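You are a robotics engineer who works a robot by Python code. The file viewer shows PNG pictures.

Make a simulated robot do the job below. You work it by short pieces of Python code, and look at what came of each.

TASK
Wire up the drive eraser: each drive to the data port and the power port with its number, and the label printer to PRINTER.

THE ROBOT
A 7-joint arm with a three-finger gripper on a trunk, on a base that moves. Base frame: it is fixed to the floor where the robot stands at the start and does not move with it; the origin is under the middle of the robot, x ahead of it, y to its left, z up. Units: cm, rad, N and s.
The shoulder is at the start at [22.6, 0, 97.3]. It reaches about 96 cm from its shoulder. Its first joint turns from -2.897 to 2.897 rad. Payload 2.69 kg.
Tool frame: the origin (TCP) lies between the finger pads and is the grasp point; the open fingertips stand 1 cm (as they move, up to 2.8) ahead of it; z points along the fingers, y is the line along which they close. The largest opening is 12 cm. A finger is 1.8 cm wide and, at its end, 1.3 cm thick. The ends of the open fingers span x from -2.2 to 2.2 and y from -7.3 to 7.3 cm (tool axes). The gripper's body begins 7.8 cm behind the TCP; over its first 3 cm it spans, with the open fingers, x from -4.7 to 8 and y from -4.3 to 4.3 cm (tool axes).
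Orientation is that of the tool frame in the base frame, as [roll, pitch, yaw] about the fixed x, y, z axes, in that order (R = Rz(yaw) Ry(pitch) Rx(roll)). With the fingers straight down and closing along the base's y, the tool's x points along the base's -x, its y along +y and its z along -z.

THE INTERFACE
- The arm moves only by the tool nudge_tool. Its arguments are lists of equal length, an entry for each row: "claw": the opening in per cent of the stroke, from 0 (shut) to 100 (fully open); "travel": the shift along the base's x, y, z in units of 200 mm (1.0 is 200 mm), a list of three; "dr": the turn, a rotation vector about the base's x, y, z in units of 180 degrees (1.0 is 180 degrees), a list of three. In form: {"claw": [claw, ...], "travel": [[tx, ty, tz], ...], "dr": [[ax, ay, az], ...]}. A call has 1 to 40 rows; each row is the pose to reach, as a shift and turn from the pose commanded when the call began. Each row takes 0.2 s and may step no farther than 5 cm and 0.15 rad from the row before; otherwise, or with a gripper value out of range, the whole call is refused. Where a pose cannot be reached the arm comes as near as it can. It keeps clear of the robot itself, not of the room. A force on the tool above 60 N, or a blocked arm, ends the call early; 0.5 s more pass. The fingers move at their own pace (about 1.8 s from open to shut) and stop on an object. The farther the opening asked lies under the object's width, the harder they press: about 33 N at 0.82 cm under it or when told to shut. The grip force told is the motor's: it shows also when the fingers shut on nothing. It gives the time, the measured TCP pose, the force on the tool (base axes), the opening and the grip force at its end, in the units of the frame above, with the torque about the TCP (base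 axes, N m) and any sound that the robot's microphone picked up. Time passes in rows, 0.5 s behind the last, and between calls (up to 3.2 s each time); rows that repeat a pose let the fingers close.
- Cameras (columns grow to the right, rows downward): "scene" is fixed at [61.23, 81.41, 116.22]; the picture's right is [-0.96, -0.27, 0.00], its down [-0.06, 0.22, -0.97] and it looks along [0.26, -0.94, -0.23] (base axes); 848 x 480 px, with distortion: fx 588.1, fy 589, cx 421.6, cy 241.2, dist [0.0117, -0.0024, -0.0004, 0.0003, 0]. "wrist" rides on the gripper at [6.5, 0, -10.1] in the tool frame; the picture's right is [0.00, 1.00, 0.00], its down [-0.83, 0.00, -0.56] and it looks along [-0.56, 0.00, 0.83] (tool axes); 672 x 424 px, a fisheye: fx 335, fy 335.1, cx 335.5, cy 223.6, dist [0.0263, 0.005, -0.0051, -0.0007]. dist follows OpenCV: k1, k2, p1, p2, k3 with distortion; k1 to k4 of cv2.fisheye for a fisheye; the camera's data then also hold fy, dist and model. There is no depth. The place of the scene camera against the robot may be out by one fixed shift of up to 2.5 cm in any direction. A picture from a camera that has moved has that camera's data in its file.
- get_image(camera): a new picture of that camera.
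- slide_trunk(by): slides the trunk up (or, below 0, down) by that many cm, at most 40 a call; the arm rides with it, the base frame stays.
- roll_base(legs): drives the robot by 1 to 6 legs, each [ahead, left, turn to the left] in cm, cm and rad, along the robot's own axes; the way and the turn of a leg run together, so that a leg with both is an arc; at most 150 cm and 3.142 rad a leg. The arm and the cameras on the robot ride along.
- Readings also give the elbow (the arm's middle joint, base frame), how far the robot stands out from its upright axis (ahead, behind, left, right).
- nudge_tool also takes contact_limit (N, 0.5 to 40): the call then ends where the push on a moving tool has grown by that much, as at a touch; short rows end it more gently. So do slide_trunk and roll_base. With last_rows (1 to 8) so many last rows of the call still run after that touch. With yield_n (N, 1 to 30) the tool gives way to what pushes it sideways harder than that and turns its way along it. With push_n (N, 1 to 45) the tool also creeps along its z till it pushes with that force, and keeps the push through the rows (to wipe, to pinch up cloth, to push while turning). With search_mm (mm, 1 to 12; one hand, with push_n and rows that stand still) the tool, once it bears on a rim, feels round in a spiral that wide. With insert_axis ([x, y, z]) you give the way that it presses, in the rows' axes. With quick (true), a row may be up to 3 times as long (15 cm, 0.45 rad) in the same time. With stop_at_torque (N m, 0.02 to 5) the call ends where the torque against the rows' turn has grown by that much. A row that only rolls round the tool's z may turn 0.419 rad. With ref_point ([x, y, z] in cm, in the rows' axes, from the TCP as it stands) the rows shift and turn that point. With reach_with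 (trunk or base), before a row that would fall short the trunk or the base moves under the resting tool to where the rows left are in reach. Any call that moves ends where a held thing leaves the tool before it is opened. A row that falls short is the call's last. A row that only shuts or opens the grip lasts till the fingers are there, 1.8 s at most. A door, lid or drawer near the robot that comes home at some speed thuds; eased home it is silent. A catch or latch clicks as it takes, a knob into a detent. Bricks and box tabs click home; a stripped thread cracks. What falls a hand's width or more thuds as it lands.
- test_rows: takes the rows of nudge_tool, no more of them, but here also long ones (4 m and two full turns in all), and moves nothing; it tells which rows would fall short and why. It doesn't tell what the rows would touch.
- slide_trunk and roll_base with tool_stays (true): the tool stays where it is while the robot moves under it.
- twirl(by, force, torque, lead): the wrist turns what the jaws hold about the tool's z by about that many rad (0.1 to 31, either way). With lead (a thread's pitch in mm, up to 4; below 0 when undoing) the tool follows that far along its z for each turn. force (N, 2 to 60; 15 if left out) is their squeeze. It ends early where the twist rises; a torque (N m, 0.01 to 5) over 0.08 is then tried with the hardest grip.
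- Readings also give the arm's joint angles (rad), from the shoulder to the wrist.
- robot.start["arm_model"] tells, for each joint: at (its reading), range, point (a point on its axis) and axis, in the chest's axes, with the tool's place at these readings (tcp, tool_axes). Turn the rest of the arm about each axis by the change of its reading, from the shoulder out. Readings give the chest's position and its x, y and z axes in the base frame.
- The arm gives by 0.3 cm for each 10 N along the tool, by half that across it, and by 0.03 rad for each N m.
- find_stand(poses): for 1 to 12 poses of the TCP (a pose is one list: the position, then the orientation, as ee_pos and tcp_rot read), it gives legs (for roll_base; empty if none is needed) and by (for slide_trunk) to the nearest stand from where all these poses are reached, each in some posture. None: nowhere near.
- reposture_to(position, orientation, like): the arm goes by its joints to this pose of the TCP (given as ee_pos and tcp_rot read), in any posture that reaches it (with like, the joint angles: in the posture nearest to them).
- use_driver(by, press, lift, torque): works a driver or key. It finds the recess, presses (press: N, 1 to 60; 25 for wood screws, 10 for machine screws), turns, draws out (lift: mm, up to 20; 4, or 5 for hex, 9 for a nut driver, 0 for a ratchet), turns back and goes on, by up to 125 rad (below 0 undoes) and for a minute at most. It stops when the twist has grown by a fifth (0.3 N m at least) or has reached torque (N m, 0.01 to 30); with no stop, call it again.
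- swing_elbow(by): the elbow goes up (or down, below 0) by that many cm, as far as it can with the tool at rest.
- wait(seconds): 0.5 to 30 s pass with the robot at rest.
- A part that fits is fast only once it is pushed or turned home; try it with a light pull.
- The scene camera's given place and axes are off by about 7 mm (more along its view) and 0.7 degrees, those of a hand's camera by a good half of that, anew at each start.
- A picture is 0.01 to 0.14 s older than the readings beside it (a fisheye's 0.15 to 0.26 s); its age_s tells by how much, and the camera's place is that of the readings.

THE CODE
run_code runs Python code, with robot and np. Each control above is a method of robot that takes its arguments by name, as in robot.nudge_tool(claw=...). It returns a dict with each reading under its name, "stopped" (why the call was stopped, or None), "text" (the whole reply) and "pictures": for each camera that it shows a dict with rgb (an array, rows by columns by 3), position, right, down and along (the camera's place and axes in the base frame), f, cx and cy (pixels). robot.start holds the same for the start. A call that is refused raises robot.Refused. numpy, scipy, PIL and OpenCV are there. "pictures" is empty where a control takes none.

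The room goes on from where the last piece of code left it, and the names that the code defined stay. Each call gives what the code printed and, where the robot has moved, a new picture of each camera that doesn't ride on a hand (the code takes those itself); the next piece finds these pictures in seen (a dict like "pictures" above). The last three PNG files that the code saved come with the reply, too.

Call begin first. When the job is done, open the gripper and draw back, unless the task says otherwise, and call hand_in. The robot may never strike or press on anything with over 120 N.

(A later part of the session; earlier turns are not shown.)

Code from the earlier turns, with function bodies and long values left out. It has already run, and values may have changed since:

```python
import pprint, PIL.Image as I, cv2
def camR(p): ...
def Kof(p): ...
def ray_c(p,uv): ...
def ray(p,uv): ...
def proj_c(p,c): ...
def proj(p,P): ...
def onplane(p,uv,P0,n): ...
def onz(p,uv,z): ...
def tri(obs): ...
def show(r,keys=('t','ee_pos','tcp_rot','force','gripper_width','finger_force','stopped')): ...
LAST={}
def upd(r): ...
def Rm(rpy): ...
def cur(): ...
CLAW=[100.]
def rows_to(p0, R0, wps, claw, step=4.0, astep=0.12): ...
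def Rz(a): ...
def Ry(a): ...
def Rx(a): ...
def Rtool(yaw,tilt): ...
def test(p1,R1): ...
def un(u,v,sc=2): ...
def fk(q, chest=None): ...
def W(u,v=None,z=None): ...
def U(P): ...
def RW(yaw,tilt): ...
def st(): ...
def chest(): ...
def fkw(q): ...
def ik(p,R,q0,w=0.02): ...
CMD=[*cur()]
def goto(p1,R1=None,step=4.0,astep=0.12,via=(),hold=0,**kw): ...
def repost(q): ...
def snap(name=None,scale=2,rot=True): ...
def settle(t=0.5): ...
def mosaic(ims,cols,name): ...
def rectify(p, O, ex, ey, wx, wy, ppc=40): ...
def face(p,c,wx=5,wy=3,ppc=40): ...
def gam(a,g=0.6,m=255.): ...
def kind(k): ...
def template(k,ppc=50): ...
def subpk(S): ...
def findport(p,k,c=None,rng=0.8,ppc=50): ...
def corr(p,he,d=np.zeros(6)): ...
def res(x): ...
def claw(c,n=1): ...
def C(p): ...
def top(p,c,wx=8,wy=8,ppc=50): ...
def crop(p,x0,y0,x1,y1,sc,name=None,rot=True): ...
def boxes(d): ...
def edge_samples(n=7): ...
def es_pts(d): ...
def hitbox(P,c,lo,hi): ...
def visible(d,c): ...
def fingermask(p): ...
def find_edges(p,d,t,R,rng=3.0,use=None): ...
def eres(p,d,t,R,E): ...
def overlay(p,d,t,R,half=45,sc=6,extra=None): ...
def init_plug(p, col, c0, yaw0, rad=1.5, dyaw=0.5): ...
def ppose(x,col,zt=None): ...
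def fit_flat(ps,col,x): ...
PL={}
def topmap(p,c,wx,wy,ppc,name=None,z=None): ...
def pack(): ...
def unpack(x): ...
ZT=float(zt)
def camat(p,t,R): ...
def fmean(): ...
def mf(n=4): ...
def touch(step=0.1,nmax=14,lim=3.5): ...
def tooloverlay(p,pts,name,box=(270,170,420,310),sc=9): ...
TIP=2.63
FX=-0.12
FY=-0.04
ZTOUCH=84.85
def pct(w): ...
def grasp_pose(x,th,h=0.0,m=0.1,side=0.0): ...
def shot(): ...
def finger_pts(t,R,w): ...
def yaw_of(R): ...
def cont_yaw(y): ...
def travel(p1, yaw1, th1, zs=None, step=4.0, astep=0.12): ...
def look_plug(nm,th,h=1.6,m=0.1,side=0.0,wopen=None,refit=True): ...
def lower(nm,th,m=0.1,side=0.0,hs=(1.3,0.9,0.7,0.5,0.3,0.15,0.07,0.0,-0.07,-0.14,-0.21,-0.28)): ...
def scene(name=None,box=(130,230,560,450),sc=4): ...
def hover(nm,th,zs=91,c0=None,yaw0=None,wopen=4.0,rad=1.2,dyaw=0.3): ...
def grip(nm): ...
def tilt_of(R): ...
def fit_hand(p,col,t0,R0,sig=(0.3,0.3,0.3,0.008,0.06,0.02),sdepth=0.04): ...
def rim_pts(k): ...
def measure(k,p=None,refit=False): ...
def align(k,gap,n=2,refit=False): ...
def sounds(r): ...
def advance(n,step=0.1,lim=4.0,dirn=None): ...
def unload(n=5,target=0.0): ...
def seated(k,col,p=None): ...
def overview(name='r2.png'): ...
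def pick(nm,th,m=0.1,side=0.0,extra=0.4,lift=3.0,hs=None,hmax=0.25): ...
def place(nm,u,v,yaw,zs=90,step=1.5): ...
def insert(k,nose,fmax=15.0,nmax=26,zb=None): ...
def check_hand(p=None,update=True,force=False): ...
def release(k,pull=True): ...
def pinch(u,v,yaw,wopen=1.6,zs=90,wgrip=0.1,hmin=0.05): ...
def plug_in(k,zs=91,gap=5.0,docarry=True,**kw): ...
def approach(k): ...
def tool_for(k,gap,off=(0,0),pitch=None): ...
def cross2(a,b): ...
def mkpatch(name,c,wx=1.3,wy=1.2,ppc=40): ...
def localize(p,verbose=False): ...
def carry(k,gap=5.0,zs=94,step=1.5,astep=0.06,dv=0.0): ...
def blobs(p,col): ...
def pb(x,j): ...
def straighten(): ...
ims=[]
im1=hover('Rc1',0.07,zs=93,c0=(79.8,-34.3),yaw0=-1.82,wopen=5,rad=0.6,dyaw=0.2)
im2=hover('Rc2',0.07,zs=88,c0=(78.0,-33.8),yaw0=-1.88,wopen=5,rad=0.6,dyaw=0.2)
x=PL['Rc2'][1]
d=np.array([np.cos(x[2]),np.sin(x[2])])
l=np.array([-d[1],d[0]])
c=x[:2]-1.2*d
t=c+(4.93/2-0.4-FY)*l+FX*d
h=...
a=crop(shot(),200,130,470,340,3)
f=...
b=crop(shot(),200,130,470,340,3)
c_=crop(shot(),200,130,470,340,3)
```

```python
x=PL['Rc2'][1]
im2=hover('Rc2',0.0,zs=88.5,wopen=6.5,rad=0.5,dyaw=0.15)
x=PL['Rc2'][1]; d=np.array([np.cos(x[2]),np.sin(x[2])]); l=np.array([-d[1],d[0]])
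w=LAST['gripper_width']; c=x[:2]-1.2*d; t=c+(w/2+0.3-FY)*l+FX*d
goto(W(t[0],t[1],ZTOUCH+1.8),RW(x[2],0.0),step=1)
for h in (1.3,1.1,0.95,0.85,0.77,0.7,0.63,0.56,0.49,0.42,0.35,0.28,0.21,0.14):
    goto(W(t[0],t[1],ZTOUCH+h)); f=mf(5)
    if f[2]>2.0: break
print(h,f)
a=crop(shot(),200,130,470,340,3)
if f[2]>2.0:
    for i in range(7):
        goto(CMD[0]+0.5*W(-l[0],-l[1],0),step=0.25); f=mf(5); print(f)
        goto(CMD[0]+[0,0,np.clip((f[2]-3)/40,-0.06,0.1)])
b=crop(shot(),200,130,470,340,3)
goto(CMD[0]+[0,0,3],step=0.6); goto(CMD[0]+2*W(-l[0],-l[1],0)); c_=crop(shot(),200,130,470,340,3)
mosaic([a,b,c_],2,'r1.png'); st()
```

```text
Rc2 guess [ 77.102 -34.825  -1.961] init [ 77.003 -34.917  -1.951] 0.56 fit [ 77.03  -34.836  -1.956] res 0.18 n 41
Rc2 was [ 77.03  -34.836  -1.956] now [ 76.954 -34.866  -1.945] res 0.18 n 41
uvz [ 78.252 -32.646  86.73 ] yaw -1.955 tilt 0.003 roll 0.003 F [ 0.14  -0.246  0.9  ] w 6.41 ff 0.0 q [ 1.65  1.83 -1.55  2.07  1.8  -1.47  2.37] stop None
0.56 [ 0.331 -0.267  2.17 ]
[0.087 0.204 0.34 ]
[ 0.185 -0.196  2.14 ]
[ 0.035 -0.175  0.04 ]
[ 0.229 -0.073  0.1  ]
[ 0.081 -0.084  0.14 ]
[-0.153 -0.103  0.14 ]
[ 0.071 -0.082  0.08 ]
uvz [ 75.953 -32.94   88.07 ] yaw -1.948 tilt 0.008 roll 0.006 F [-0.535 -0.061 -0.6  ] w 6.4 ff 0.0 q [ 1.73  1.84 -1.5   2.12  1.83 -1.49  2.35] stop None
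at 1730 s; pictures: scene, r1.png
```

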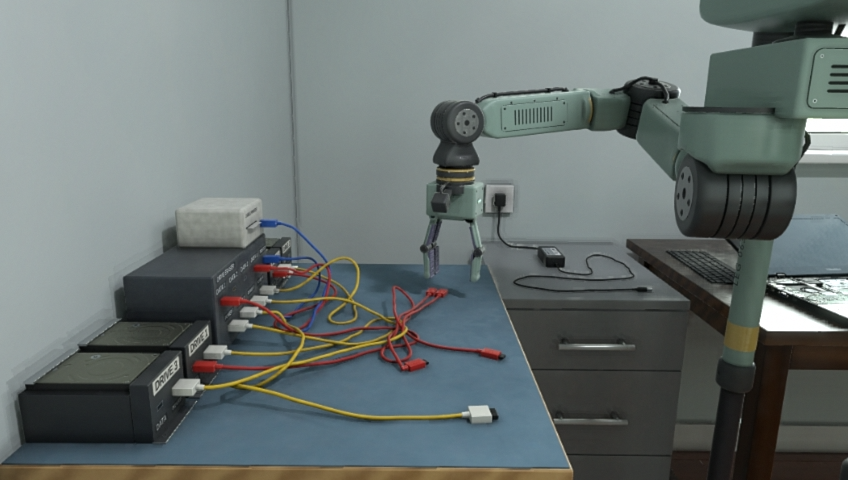

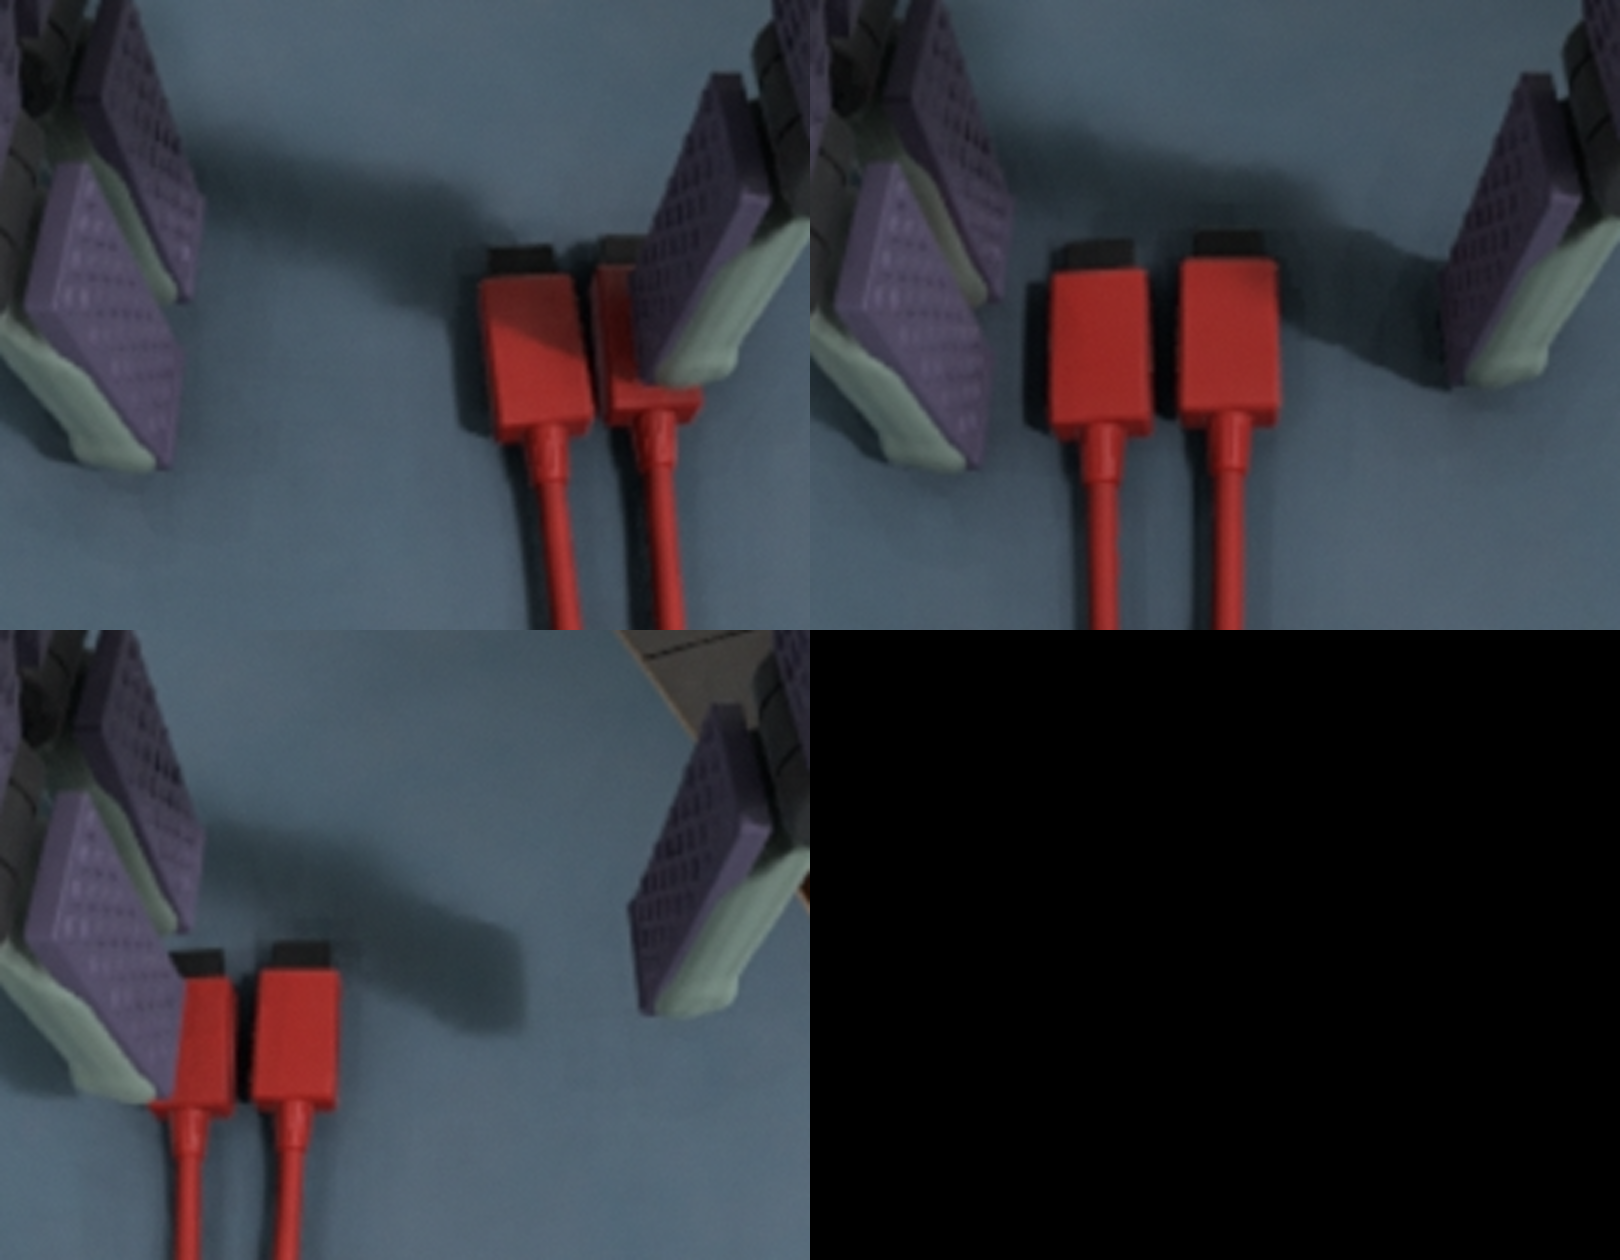

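```python
claw(pct(5)); travel(W(78.5,-33,88.5),1.19,0.0,zs=90); p=shot(); st()
im=top(p['world'],np.array([79,-31.5,ZT+0.35]),12,10,100).copy()
for u in range(75,84):
    y=int((79-u)*100+500); cv2.putText(im,'%d'%u,(2,y+4),0,0.6,(0,255,0),1)
    for v in range(-37,-25):
        x=int((-31.5-v)*100+600); cv2.drawMarker(im,(x,y),(255,255,255),cv2.MARKER_CROSS,8,1)
        if u==75: cv2.putText(im,'%d'%v,(x-15,990),0,0.6,(0,255,0),1)
I.fromarray(im).save('r1.png')
```

```text
uvz [ 78.748 -33.144  88.54 ] yaw 1.187 tilt 0.003 roll 0.008 F [-0.518 -0.377 -0.2  ] w 4.93 ff 0.1 q [ 1.62  1.65 -1.4   2.03  1.72 -1.69 -0.76] stop None
at 1739 s; pictures: scene, r1.png
```

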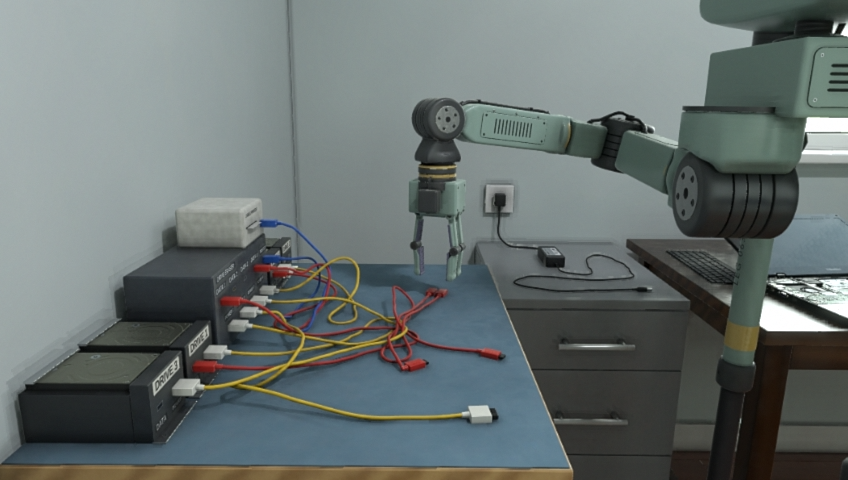

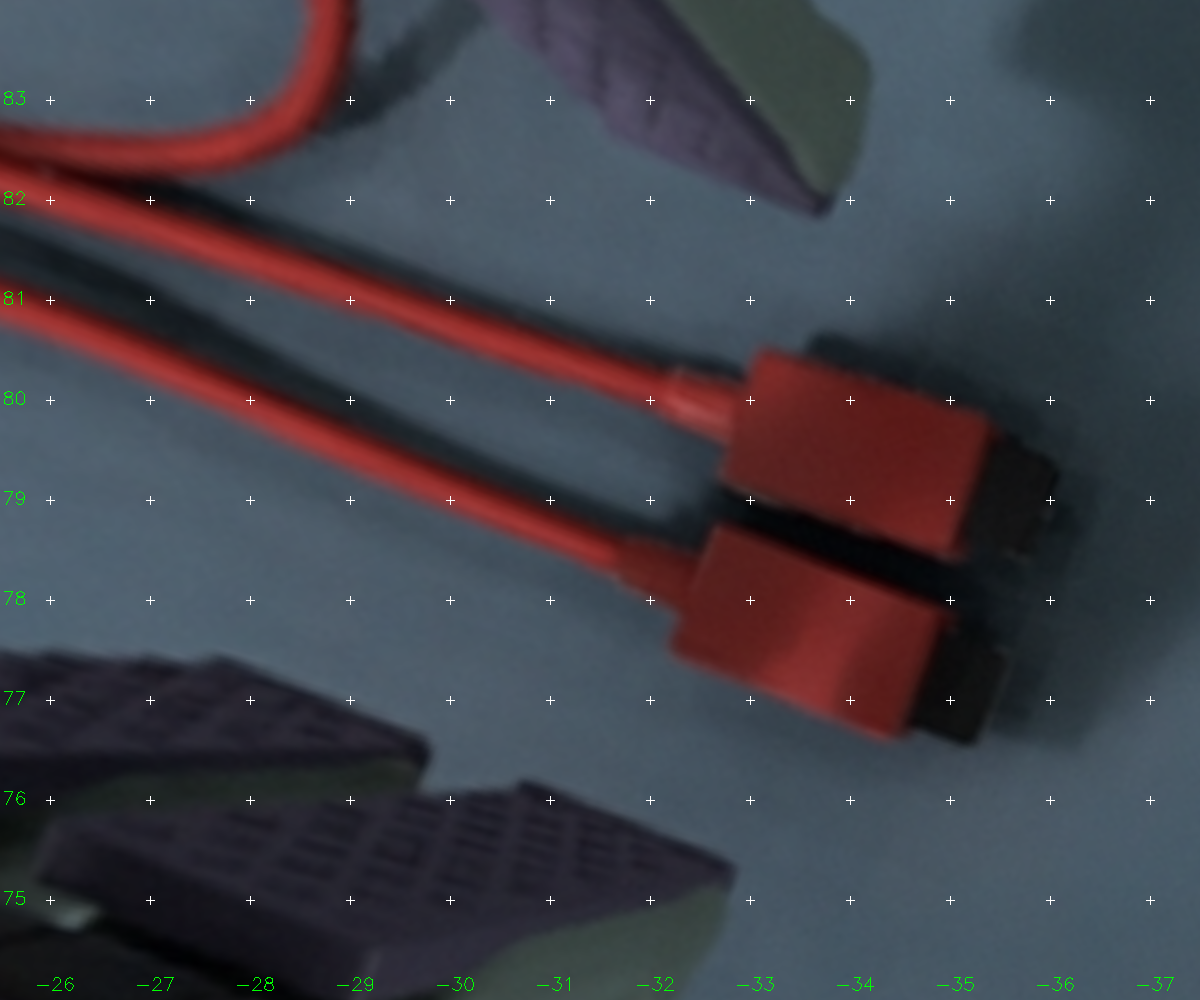

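```python
yaw=1.19; l=np.array([-np.sin(yaw),np.cos(yaw)]); t=np.array([78.98,-30.3])+0.68*l
a=pinch(t[0],t[1],yaw,wopen=2.0,zs=88.5,wgrip=0.2,hmin=0.05)
b=crop(shot(),230,150,440,330,3)
mosaic([a,b],2,'r1.png')
```

```text
pinch h 0.25 [0.102 0.221 2.01 ]
uvz [ 78.727 -30.225  85.13 ] yaw 1.188 tilt 0.004 roll 0.007 F [-0.456  0.228 -0.2  ] w 0.0 ff 25.6 q [ 1.6   1.62 -1.45  2.1   1.68 -1.65 -0.67] stop None
at 1750 s; pictures: scene, r1.png
```

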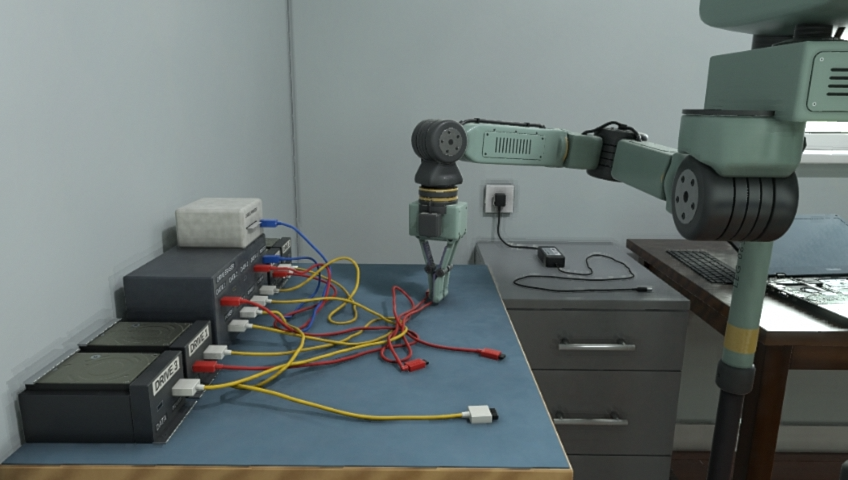

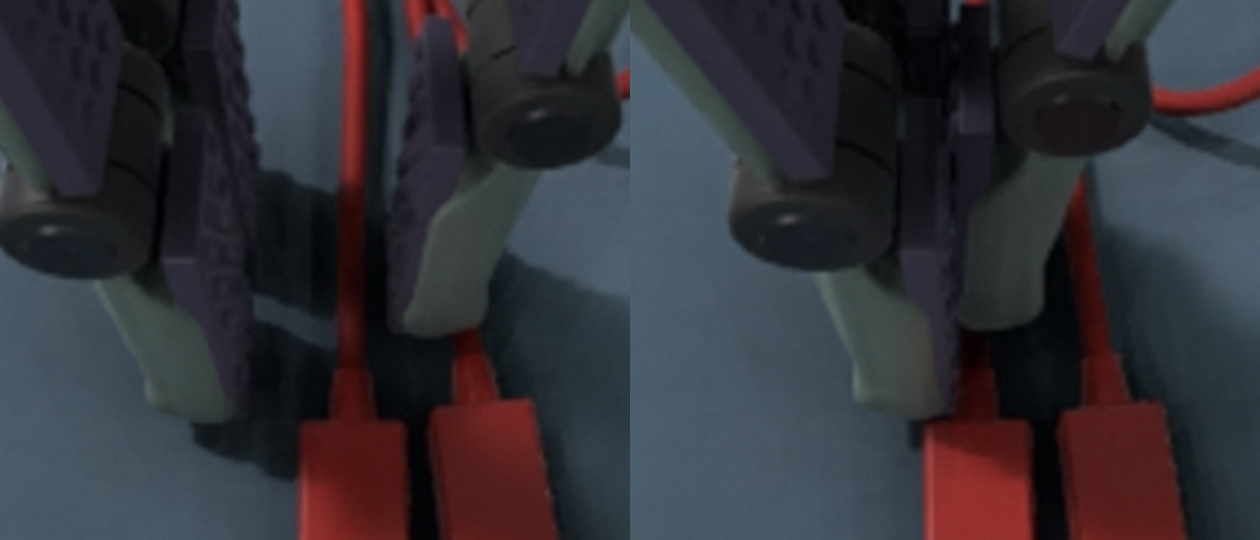

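```python
goto(CMD[0]+[0,0,0.8]); claw(pct(2.0),2)
goto(CMD[0]+W(l[0],l[1],0)*0.8); goto(CMD[0]-W(l[0],l[1],0)*0.45)
p=shot(); a=crop(p,230,150,440,330,3); st()
base=CMD[0].copy()
for h in (0.6,0.45,0.35,0.25,0.18,0.1,0.04):
    goto(np.r_[base[:2],ZTOUCH+h]); f=mf(4); print(h,f)
    if f[2]>1.5: break
b=crop(shot(),230,150,440,330,3); mosaic([a,b],2,'r1.png'); st()
```

```text
uvz [ 78.371 -30.045  86.07 ] yaw 1.187 tilt 0.003 roll 0.006 F [-0.096  0.026 -0.1  ] w 1.99 ff 0.1 q [ 1.61  1.64 -1.44  2.11  1.7  -1.65 -0.67] stop None
0.6 [ 0.066  0.241 -0.06 ]
0.45 [-0.052  0.377 -0.05 ]
0.35 [-0.16  -0.319  0.41 ]
0.25 [-0.103  0.039 -0.32 ]
0.18 [ 0.026 -0.132  0.09 ]
0.1 [-0.107 -0.24   1.17 ]
0.04 [-0.629 -0.025  0.88 ]
uvz [ 78.267 -29.934  85.01 ] yaw 1.186 tilt 0.004 roll 0.006 F [ 1.473 -0.299  1.7  ] w 1.99 ff 0.2 q [ 1.61  1.62 -1.46  2.11  1.68 -1.64 -0.66] stop None
at 1763 s; pictures: scene, r1.png
```

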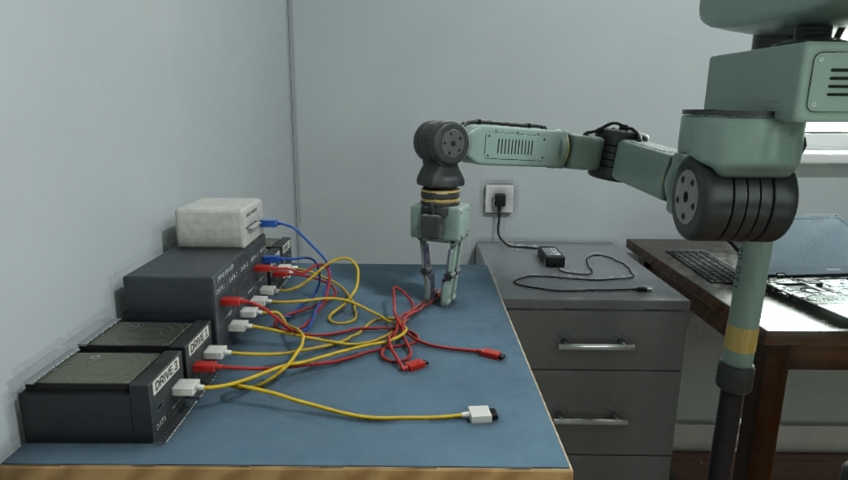

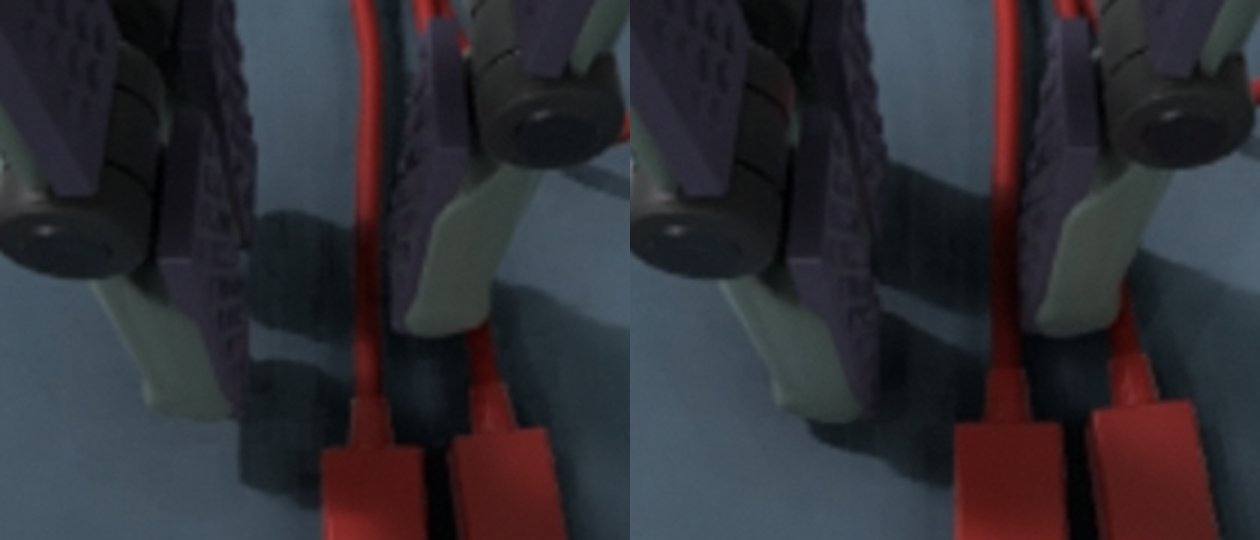

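```python
L=W(l[0],l[1],0)
for i in range(10):
    goto(CMD[0]+(0.25 if i<2 else 0.55)*L,step=0.3); f=mf(4); z=cur()[0][2]; print(U(cur()[0]),f)
    dz=(f[2]/40+0.02) if f[2]>1.2 else np.clip(84.94-z,-0.06,0.06)
    goto(CMD[0]+[0,0,dz])
    if i==3: a=crop(shot(),200,130,470,340,3)
b=crop(shot(),200,130,470,340,3)
goto(CMD[0]-0.15*L); goto(CMD[0]+[0,0,3],step=0.8); claw(pct(6)); c_=crop(shot(),200,130,470,340,3)
mosaic([a,b,c_],2,'r1.png'); st()
```

```text
[ 78.058 -29.866  84.89 ] [-0.005 -0.019 -0.09 ]
[ 77.982 -29.877  84.89 ] [-0.133  0.005 -0.01 ]
[ 77.314 -29.59   84.87 ] [ 0.004 -0.022  0.12 ]
[ 76.746 -29.394  85.02 ] [ 0.138 -0.027 -0.04 ]
[ 76.264 -29.148  84.9  ] [ 0.118 -0.022  0.07 ]
[ 75.853 -29.056  85.05 ] [ 0.226 -0.425  0.05 ]
[ 75.268 -28.959  84.96 ] [0.197 0.226 0.24 ]
[ 74.81  -28.699  84.94 ] [0.098 0.17  0.31 ]
[ 74.271 -28.396  84.99 ] [0.083 0.153 0.13 ]
[ 73.71  -28.211  84.96 ] [-0.08   0.125 -0.02 ]
uvz [ 73.945 -28.338  87.96 ] yaw 1.188 tilt 0.003 roll 0.003 F [-0.035 -0.509  1.5  ] w 6.01 ff 0.1 q [ 1.7   1.64 -1.38  2.25  1.76 -1.68 -0.61] stop None
at 1788 s; pictures: scene, r1.png
```

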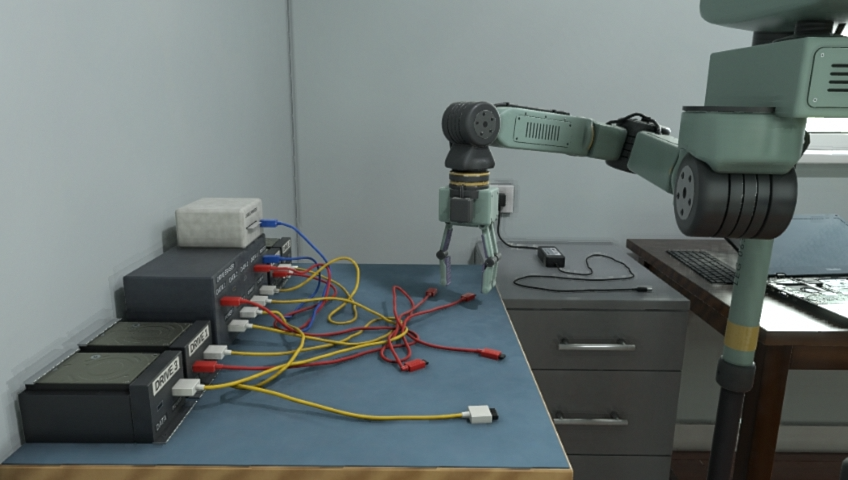

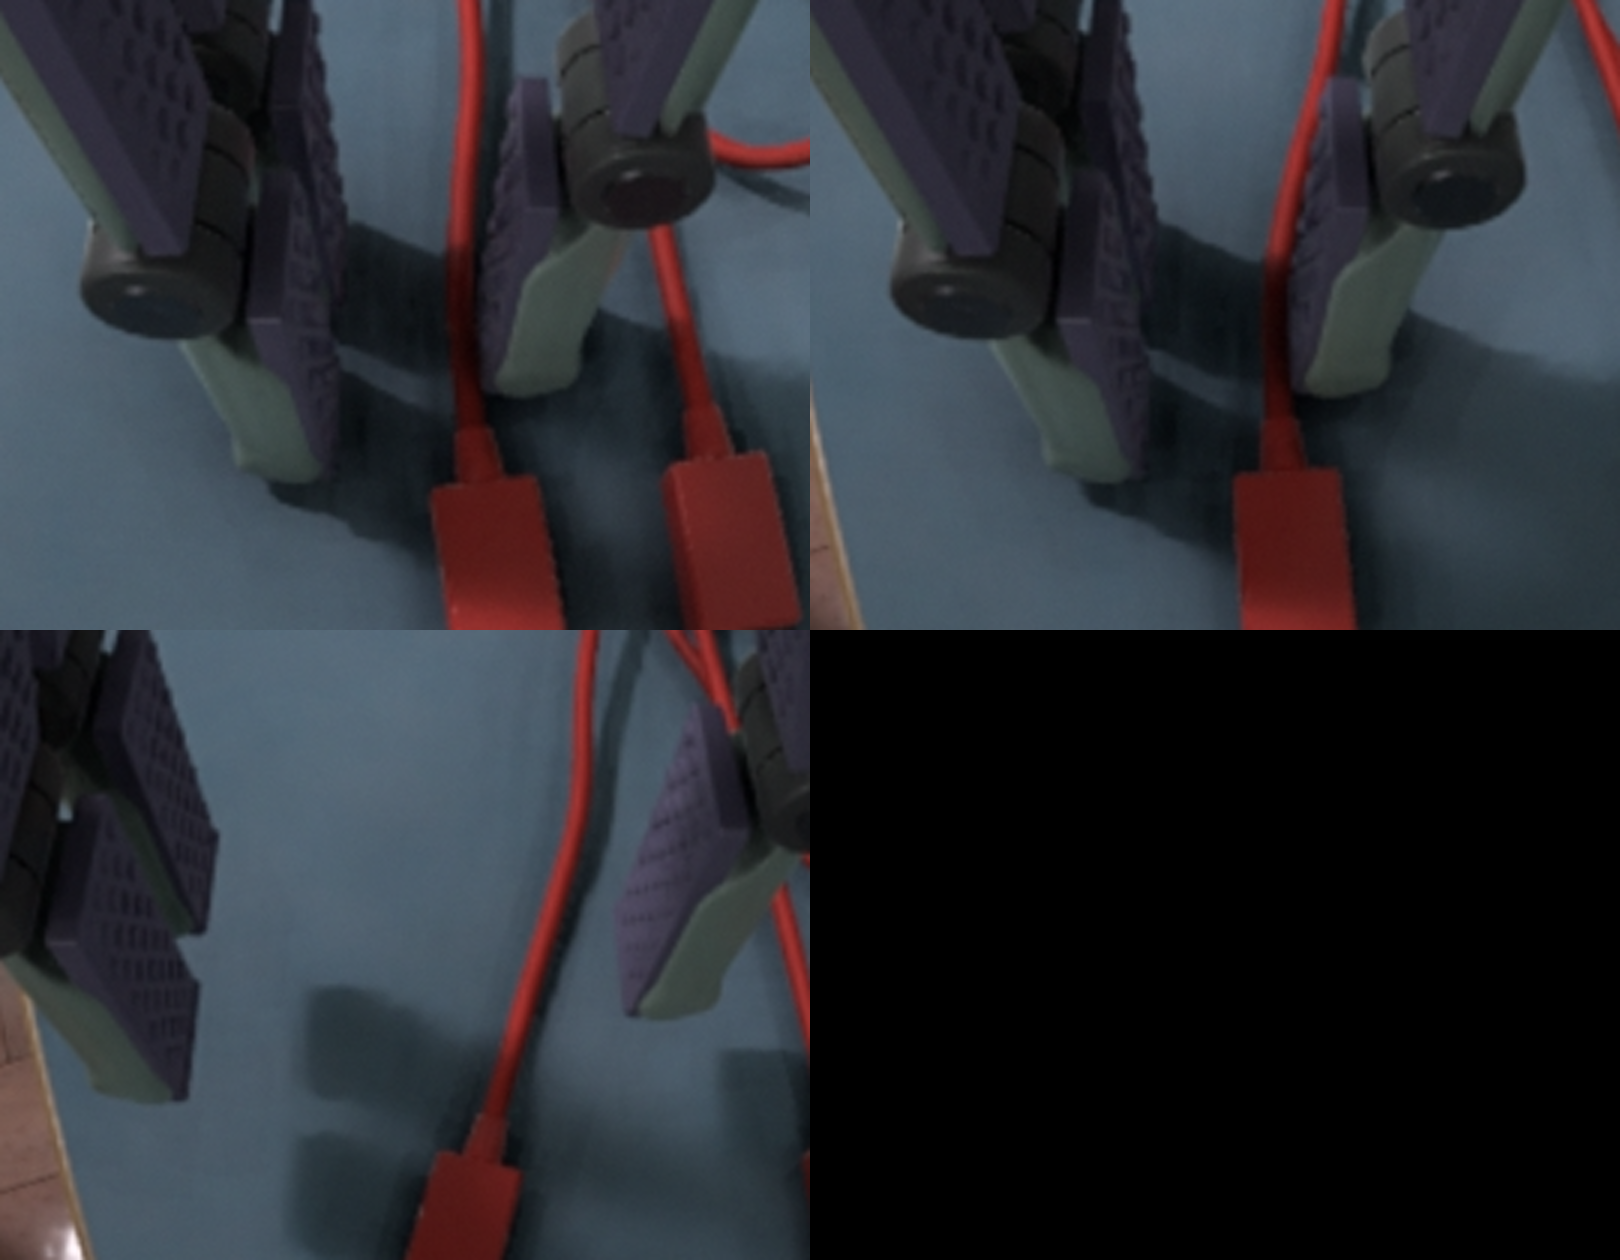

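```python
im=hover('Ya1',0.07,zs=94,c0=(75,7.1),yaw0=3.2,wopen=4,rad=1.2,dyaw=0.25)
I.fromarray(im).save('r1.png')
way=[(W(67.5,9,89),3.2),(W(72,2,106),2.8),(W(76,-16,116),1.9),(W(82,-33,116),0.9),(W(92,-46,110),0.0)]
p0,R0=cur()
rw=rows_to(p0,R0,[(p,RW(y,0.07)) for p,y in way],CLAW[0],5,0.15); print(len(rw['claw']))
print(robot.test_rows(**rw)['text'])
```

```text
Ya1 guess [73.902  7.036  3.2  ] init [73.235  7.133  3.23 ] 0.97 fit [73.391  7.137  3.227] res 0.15 n 44
Ya1 was [73.391  7.137  3.227] now [73.51   7.143  3.228] res 0.23 n 42
uvz [76.503  7.267 86.87 ] yaw -3.054 tilt 0.070 roll 0.008 F [0.246 0.14  0.3  ] w 4.01 ff 0.1 q [ 0.68  1.7  -1.45  2.19  1.81 -1.61 -1.7 ] stop None
25
would fall short: row 14, 15, 16, 17, 18, 19, 20, 25 (row 14: the arm would meet the robot's body; short by 1.4 cm and 0.087 rad; another posture of the arm reaches the last pose; with reach_with the robot looks for a place from which the rows are in reach)
at 1796 s; pictures: scene, r1.png
```

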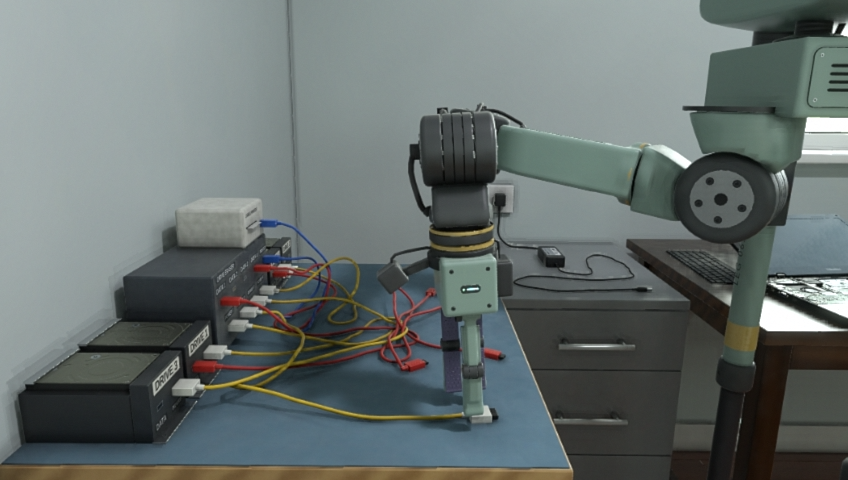

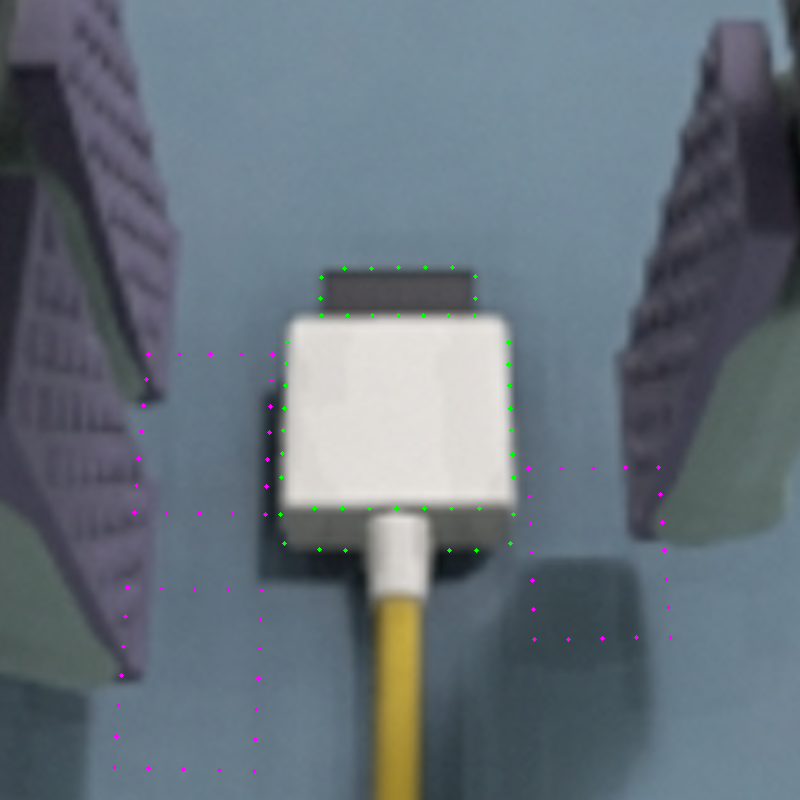

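```python
for z in (104,107,110):
    way=[(W(67.5,9,89),3.2),(W(70,2,z-4),2.8),(W(72,-16,z),1.9),(W(78,-34,z),0.9),(W(90,-46,z),0.0)]
    rw=rows_to(p0,R0,[(p,RW(y,0.07)) for p,y in way],CLAW[0],5,0.15); print(z,len(rw['claw']),robot.test_rows(**rw)['text'])
ims=pick('Ya1',0.07,m=0.1,extra=0.4); mosaic(ims,2,'r1.png')
```

```text
104 24 would fall short: row 24 (row 24: joint 6, 7 at its end (1 is at the shoulder); short by 1.6 cm and 3.299 rad; another posture of the arm reaches the last pose; with reach_with the robot looks for a place from which the rows are in reach)
107 25 would fall short: row 25 (row 25: joint 6, 7 at its end (1 is at the shoulder); short by 1.7 cm and 3.334 rad; another posture of the arm reaches the last pose; with reach_with the robot looks for a place from which the rows are in reach)
110 25 would fall short: row 25 (row 25: joint 6, 7 at its end (1 is at the shoulder); short by 1.7 cm and 3.386 rad; another posture of the arm reaches the last pose; with reach_with the robot looks for a place from which the rows are in reach)
touch at h=-0.07 [ 0.283 -0.14   1.23 ]
Ya1 was [73.51   7.143  3.228] now [73.546  7.167  3.233] res 0.21 n 45
uvz [76.43   7.267 85.03 ] yaw -3.053 tilt 0.073 roll 0.009 F [ 0.684  0.228 -0.3  ] w 2.19 ff 30.6 q [ 0.68  1.67 -1.49  2.2   1.77 -1.6  -1.69] stop None
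gripped [73.524  7.145  3.229] f [0.294 0.127 0.25 ] in tool [-2.443 -0.036  2.546] res 0.32 n 36
uvz [76.408  7.262 87.9  ] yaw -3.053 tilt 0.073 roll 0.009 F [ 0.237 -0.272  0.3  ] w 2.19 ff 30.3 q [ 0.68  1.71 -1.42  2.18  1.84 -1.63 -1.7 ] stop None
in hand shift [-0.019 -0.001  0.004] rot [-0.004  0.027 -0.002] res 0.14 n 36 edges 0.0 0.0
at 1819 s; pictures: scene, r1.png
```

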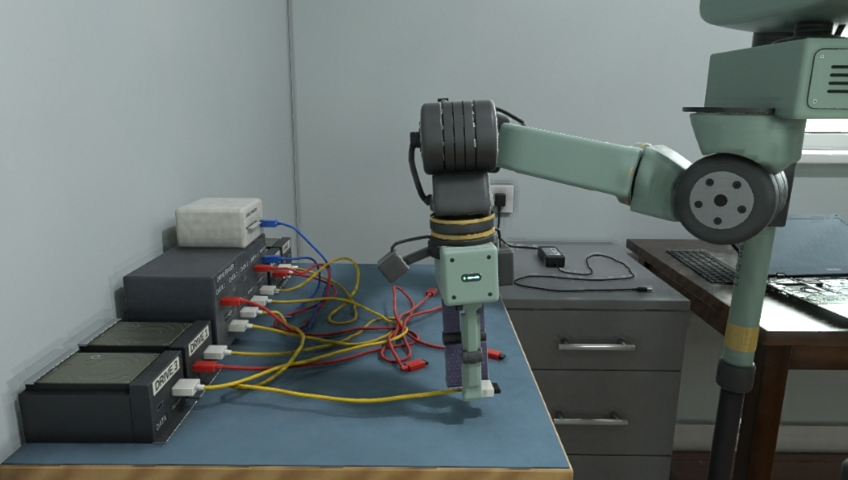

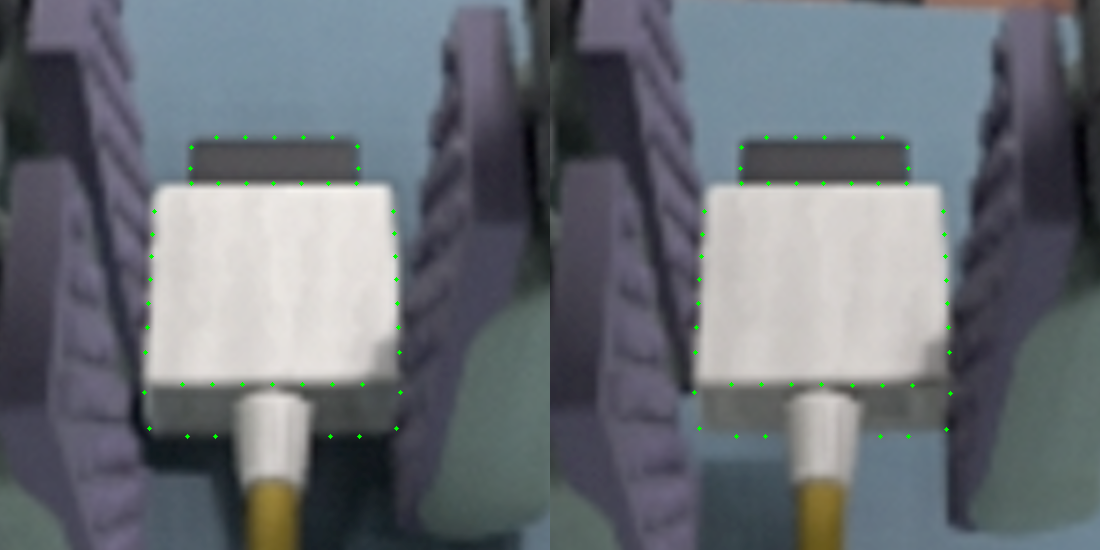

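```python
straighten()
for u,v in ((73.5,8),(70.5,9),(68,9.5)):
    goto(W(u,v,89),RW(3.0,0.07),step=0.8,astep=0.05); print(mf())
st(); scene('r1.png'); im=check_hand()
```

```text
yaw in tool -0.004 t [-2.443 -0.037  2.546] -> [-2.443 -0.033  2.546]
[-0.091  0.046 -0.01 ]
[0.09  0.027 0.06 ]
[0.169 0.275 0.16 ]
uvz [68.331  9.345 88.93 ] yaw 3.004 tilt 0.074 roll 0.006 F [ 0.877 -0.965  0.   ] w 2.19 ff 29.7 q [ 0.64  1.76 -1.37  2.37  1.92 -1.55 -1.24] stop None
in hand shift [-0.013 -0.001  0.002] rot [-0.005  0.024 -0.001] res 0.24 n 39 edges -0.0 -0.0
at 1826 s; pictures: scene, r1.png
```

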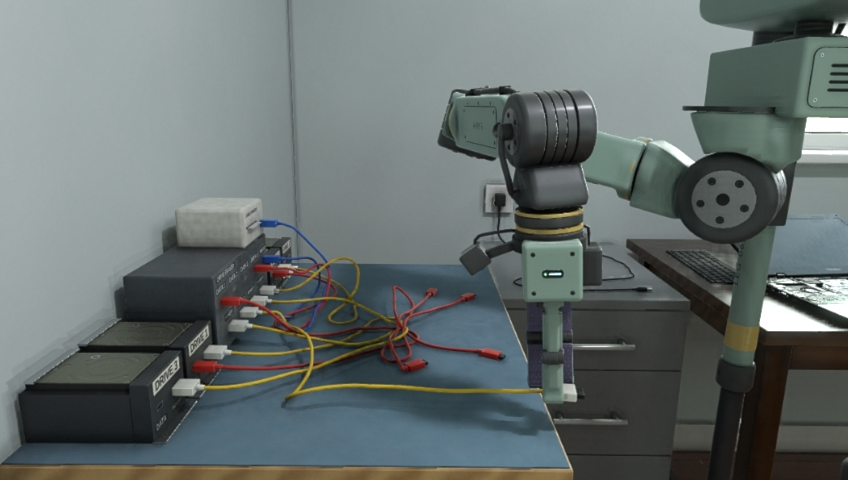

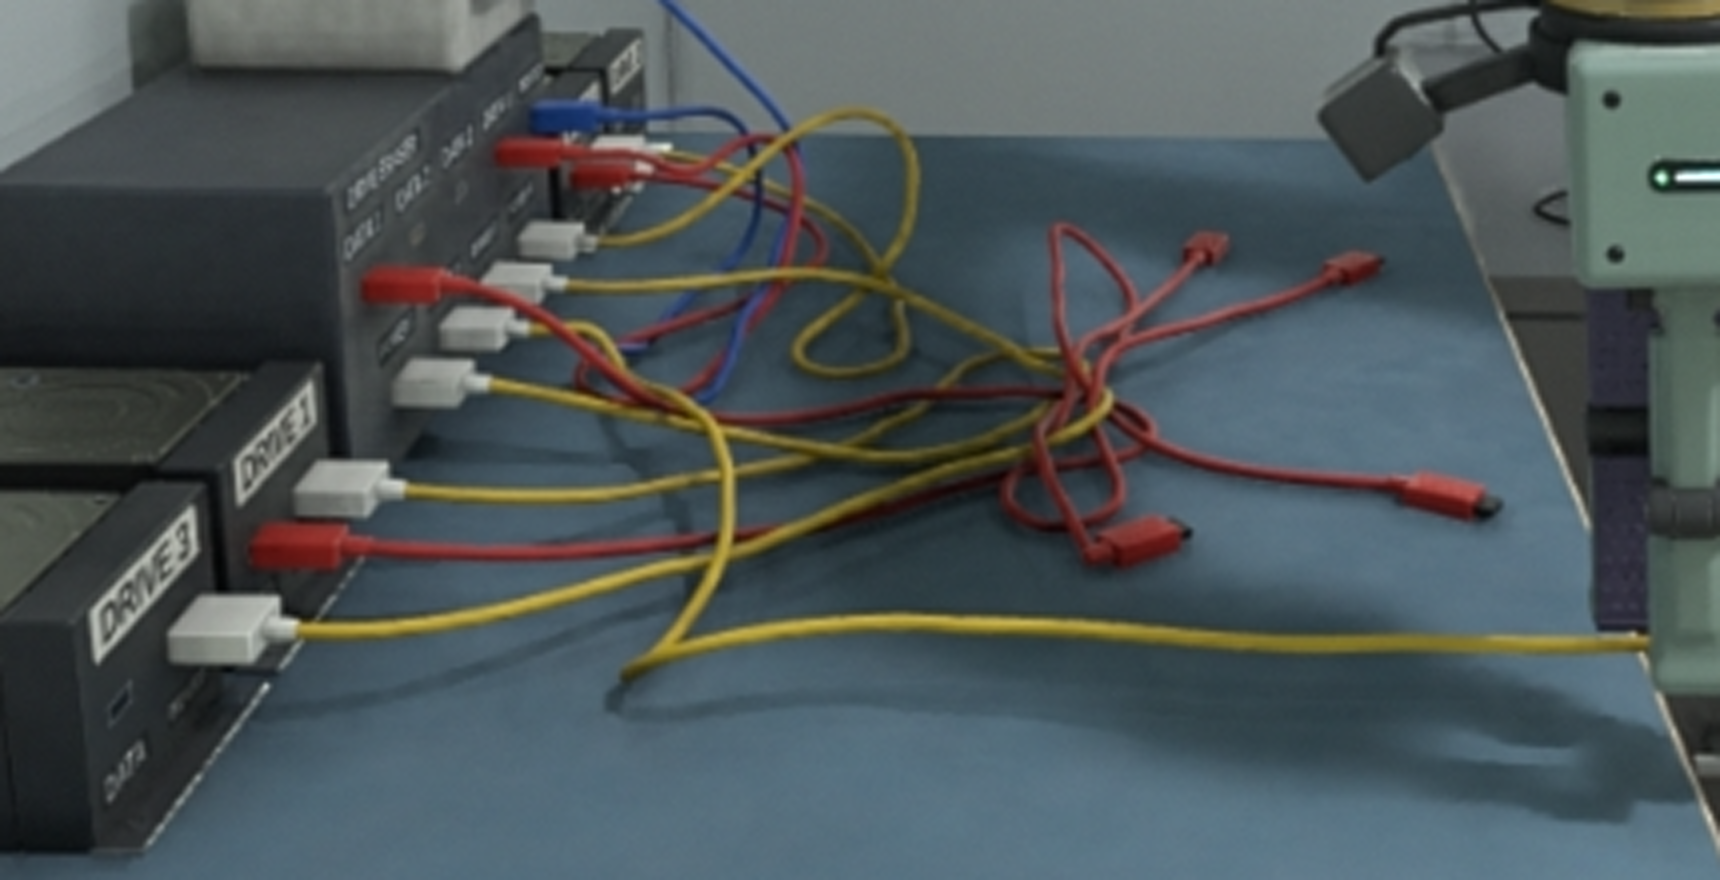

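```python
ims=[]
for p,y in [(W(69,5,100),2.7),(W(70,-4,108),2.2),(W(71,-16,110),1.6)]:
    r=goto(p,RW(y,0.07),step=1.0,astep=0.05); print(mf()); 
    pp=scene(); ims.append(crop(pp,130,60,600,450,1.8,rot=False))
    if r['stopped'] or 'out of reach' in r['text']: break
st(); ims.append(check_hand()); mosaic(ims,2,'r1.png')
```

```text
[ 0.15 -0.02 -0.41]
[-0.103  0.153 -0.36 ]
[-0.19  -0.166 -0.29 ]
uvz [ 71.316 -16.185 110.04 ] yaw 1.603 tilt 0.072 roll 0.009 F [-0.21   0.368 -1.2  ] w 2.19 ff 30.6 q [ 1.48  1.92 -0.85  2.1   2.33 -1.9  -0.69] stop None
in hand shift [ 0.062  0.015 -0.095] rot [-0.004  0.025 -0.003] res 0.17 n 38 edges -0.0 0.0 
Traceback (most recent call last):
  File "code95", line 7, in <module>
    st(); ims.append(check_hand()); mosaic(ims,2,'r1.png')
                                    ~~~~~~^^^^^^^^^^^^^^^^
  File "code14", line 19, in mosaic
    for i,a in enumerate(ims): M[i//cols*h:i//cols*h+h,i%cols*w:i%cols*w+w]=a
                               ~^^^^^^^^^^^^^^^^^^^^^^^^^^^^^^^^^^^^^^^^^^^
ValueError: could not broadcast input array from shape (550,550,3) into shape (702,846,3)
at 1838 s; pictures: scene
```

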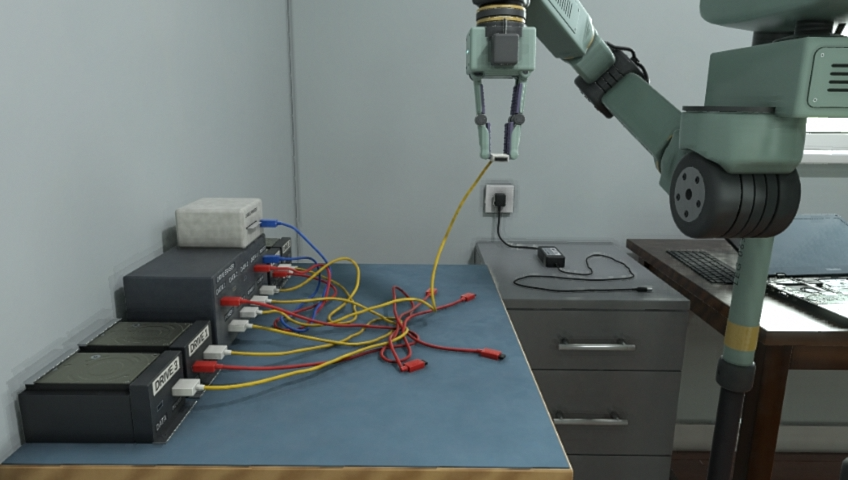

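```python
mosaic(ims[:3],2,'r1.png'); scene('r2.png',box=(170,130,560,400),sc=4)
```

```text
at 1838 s; pictures: r1.png, r2.png
```

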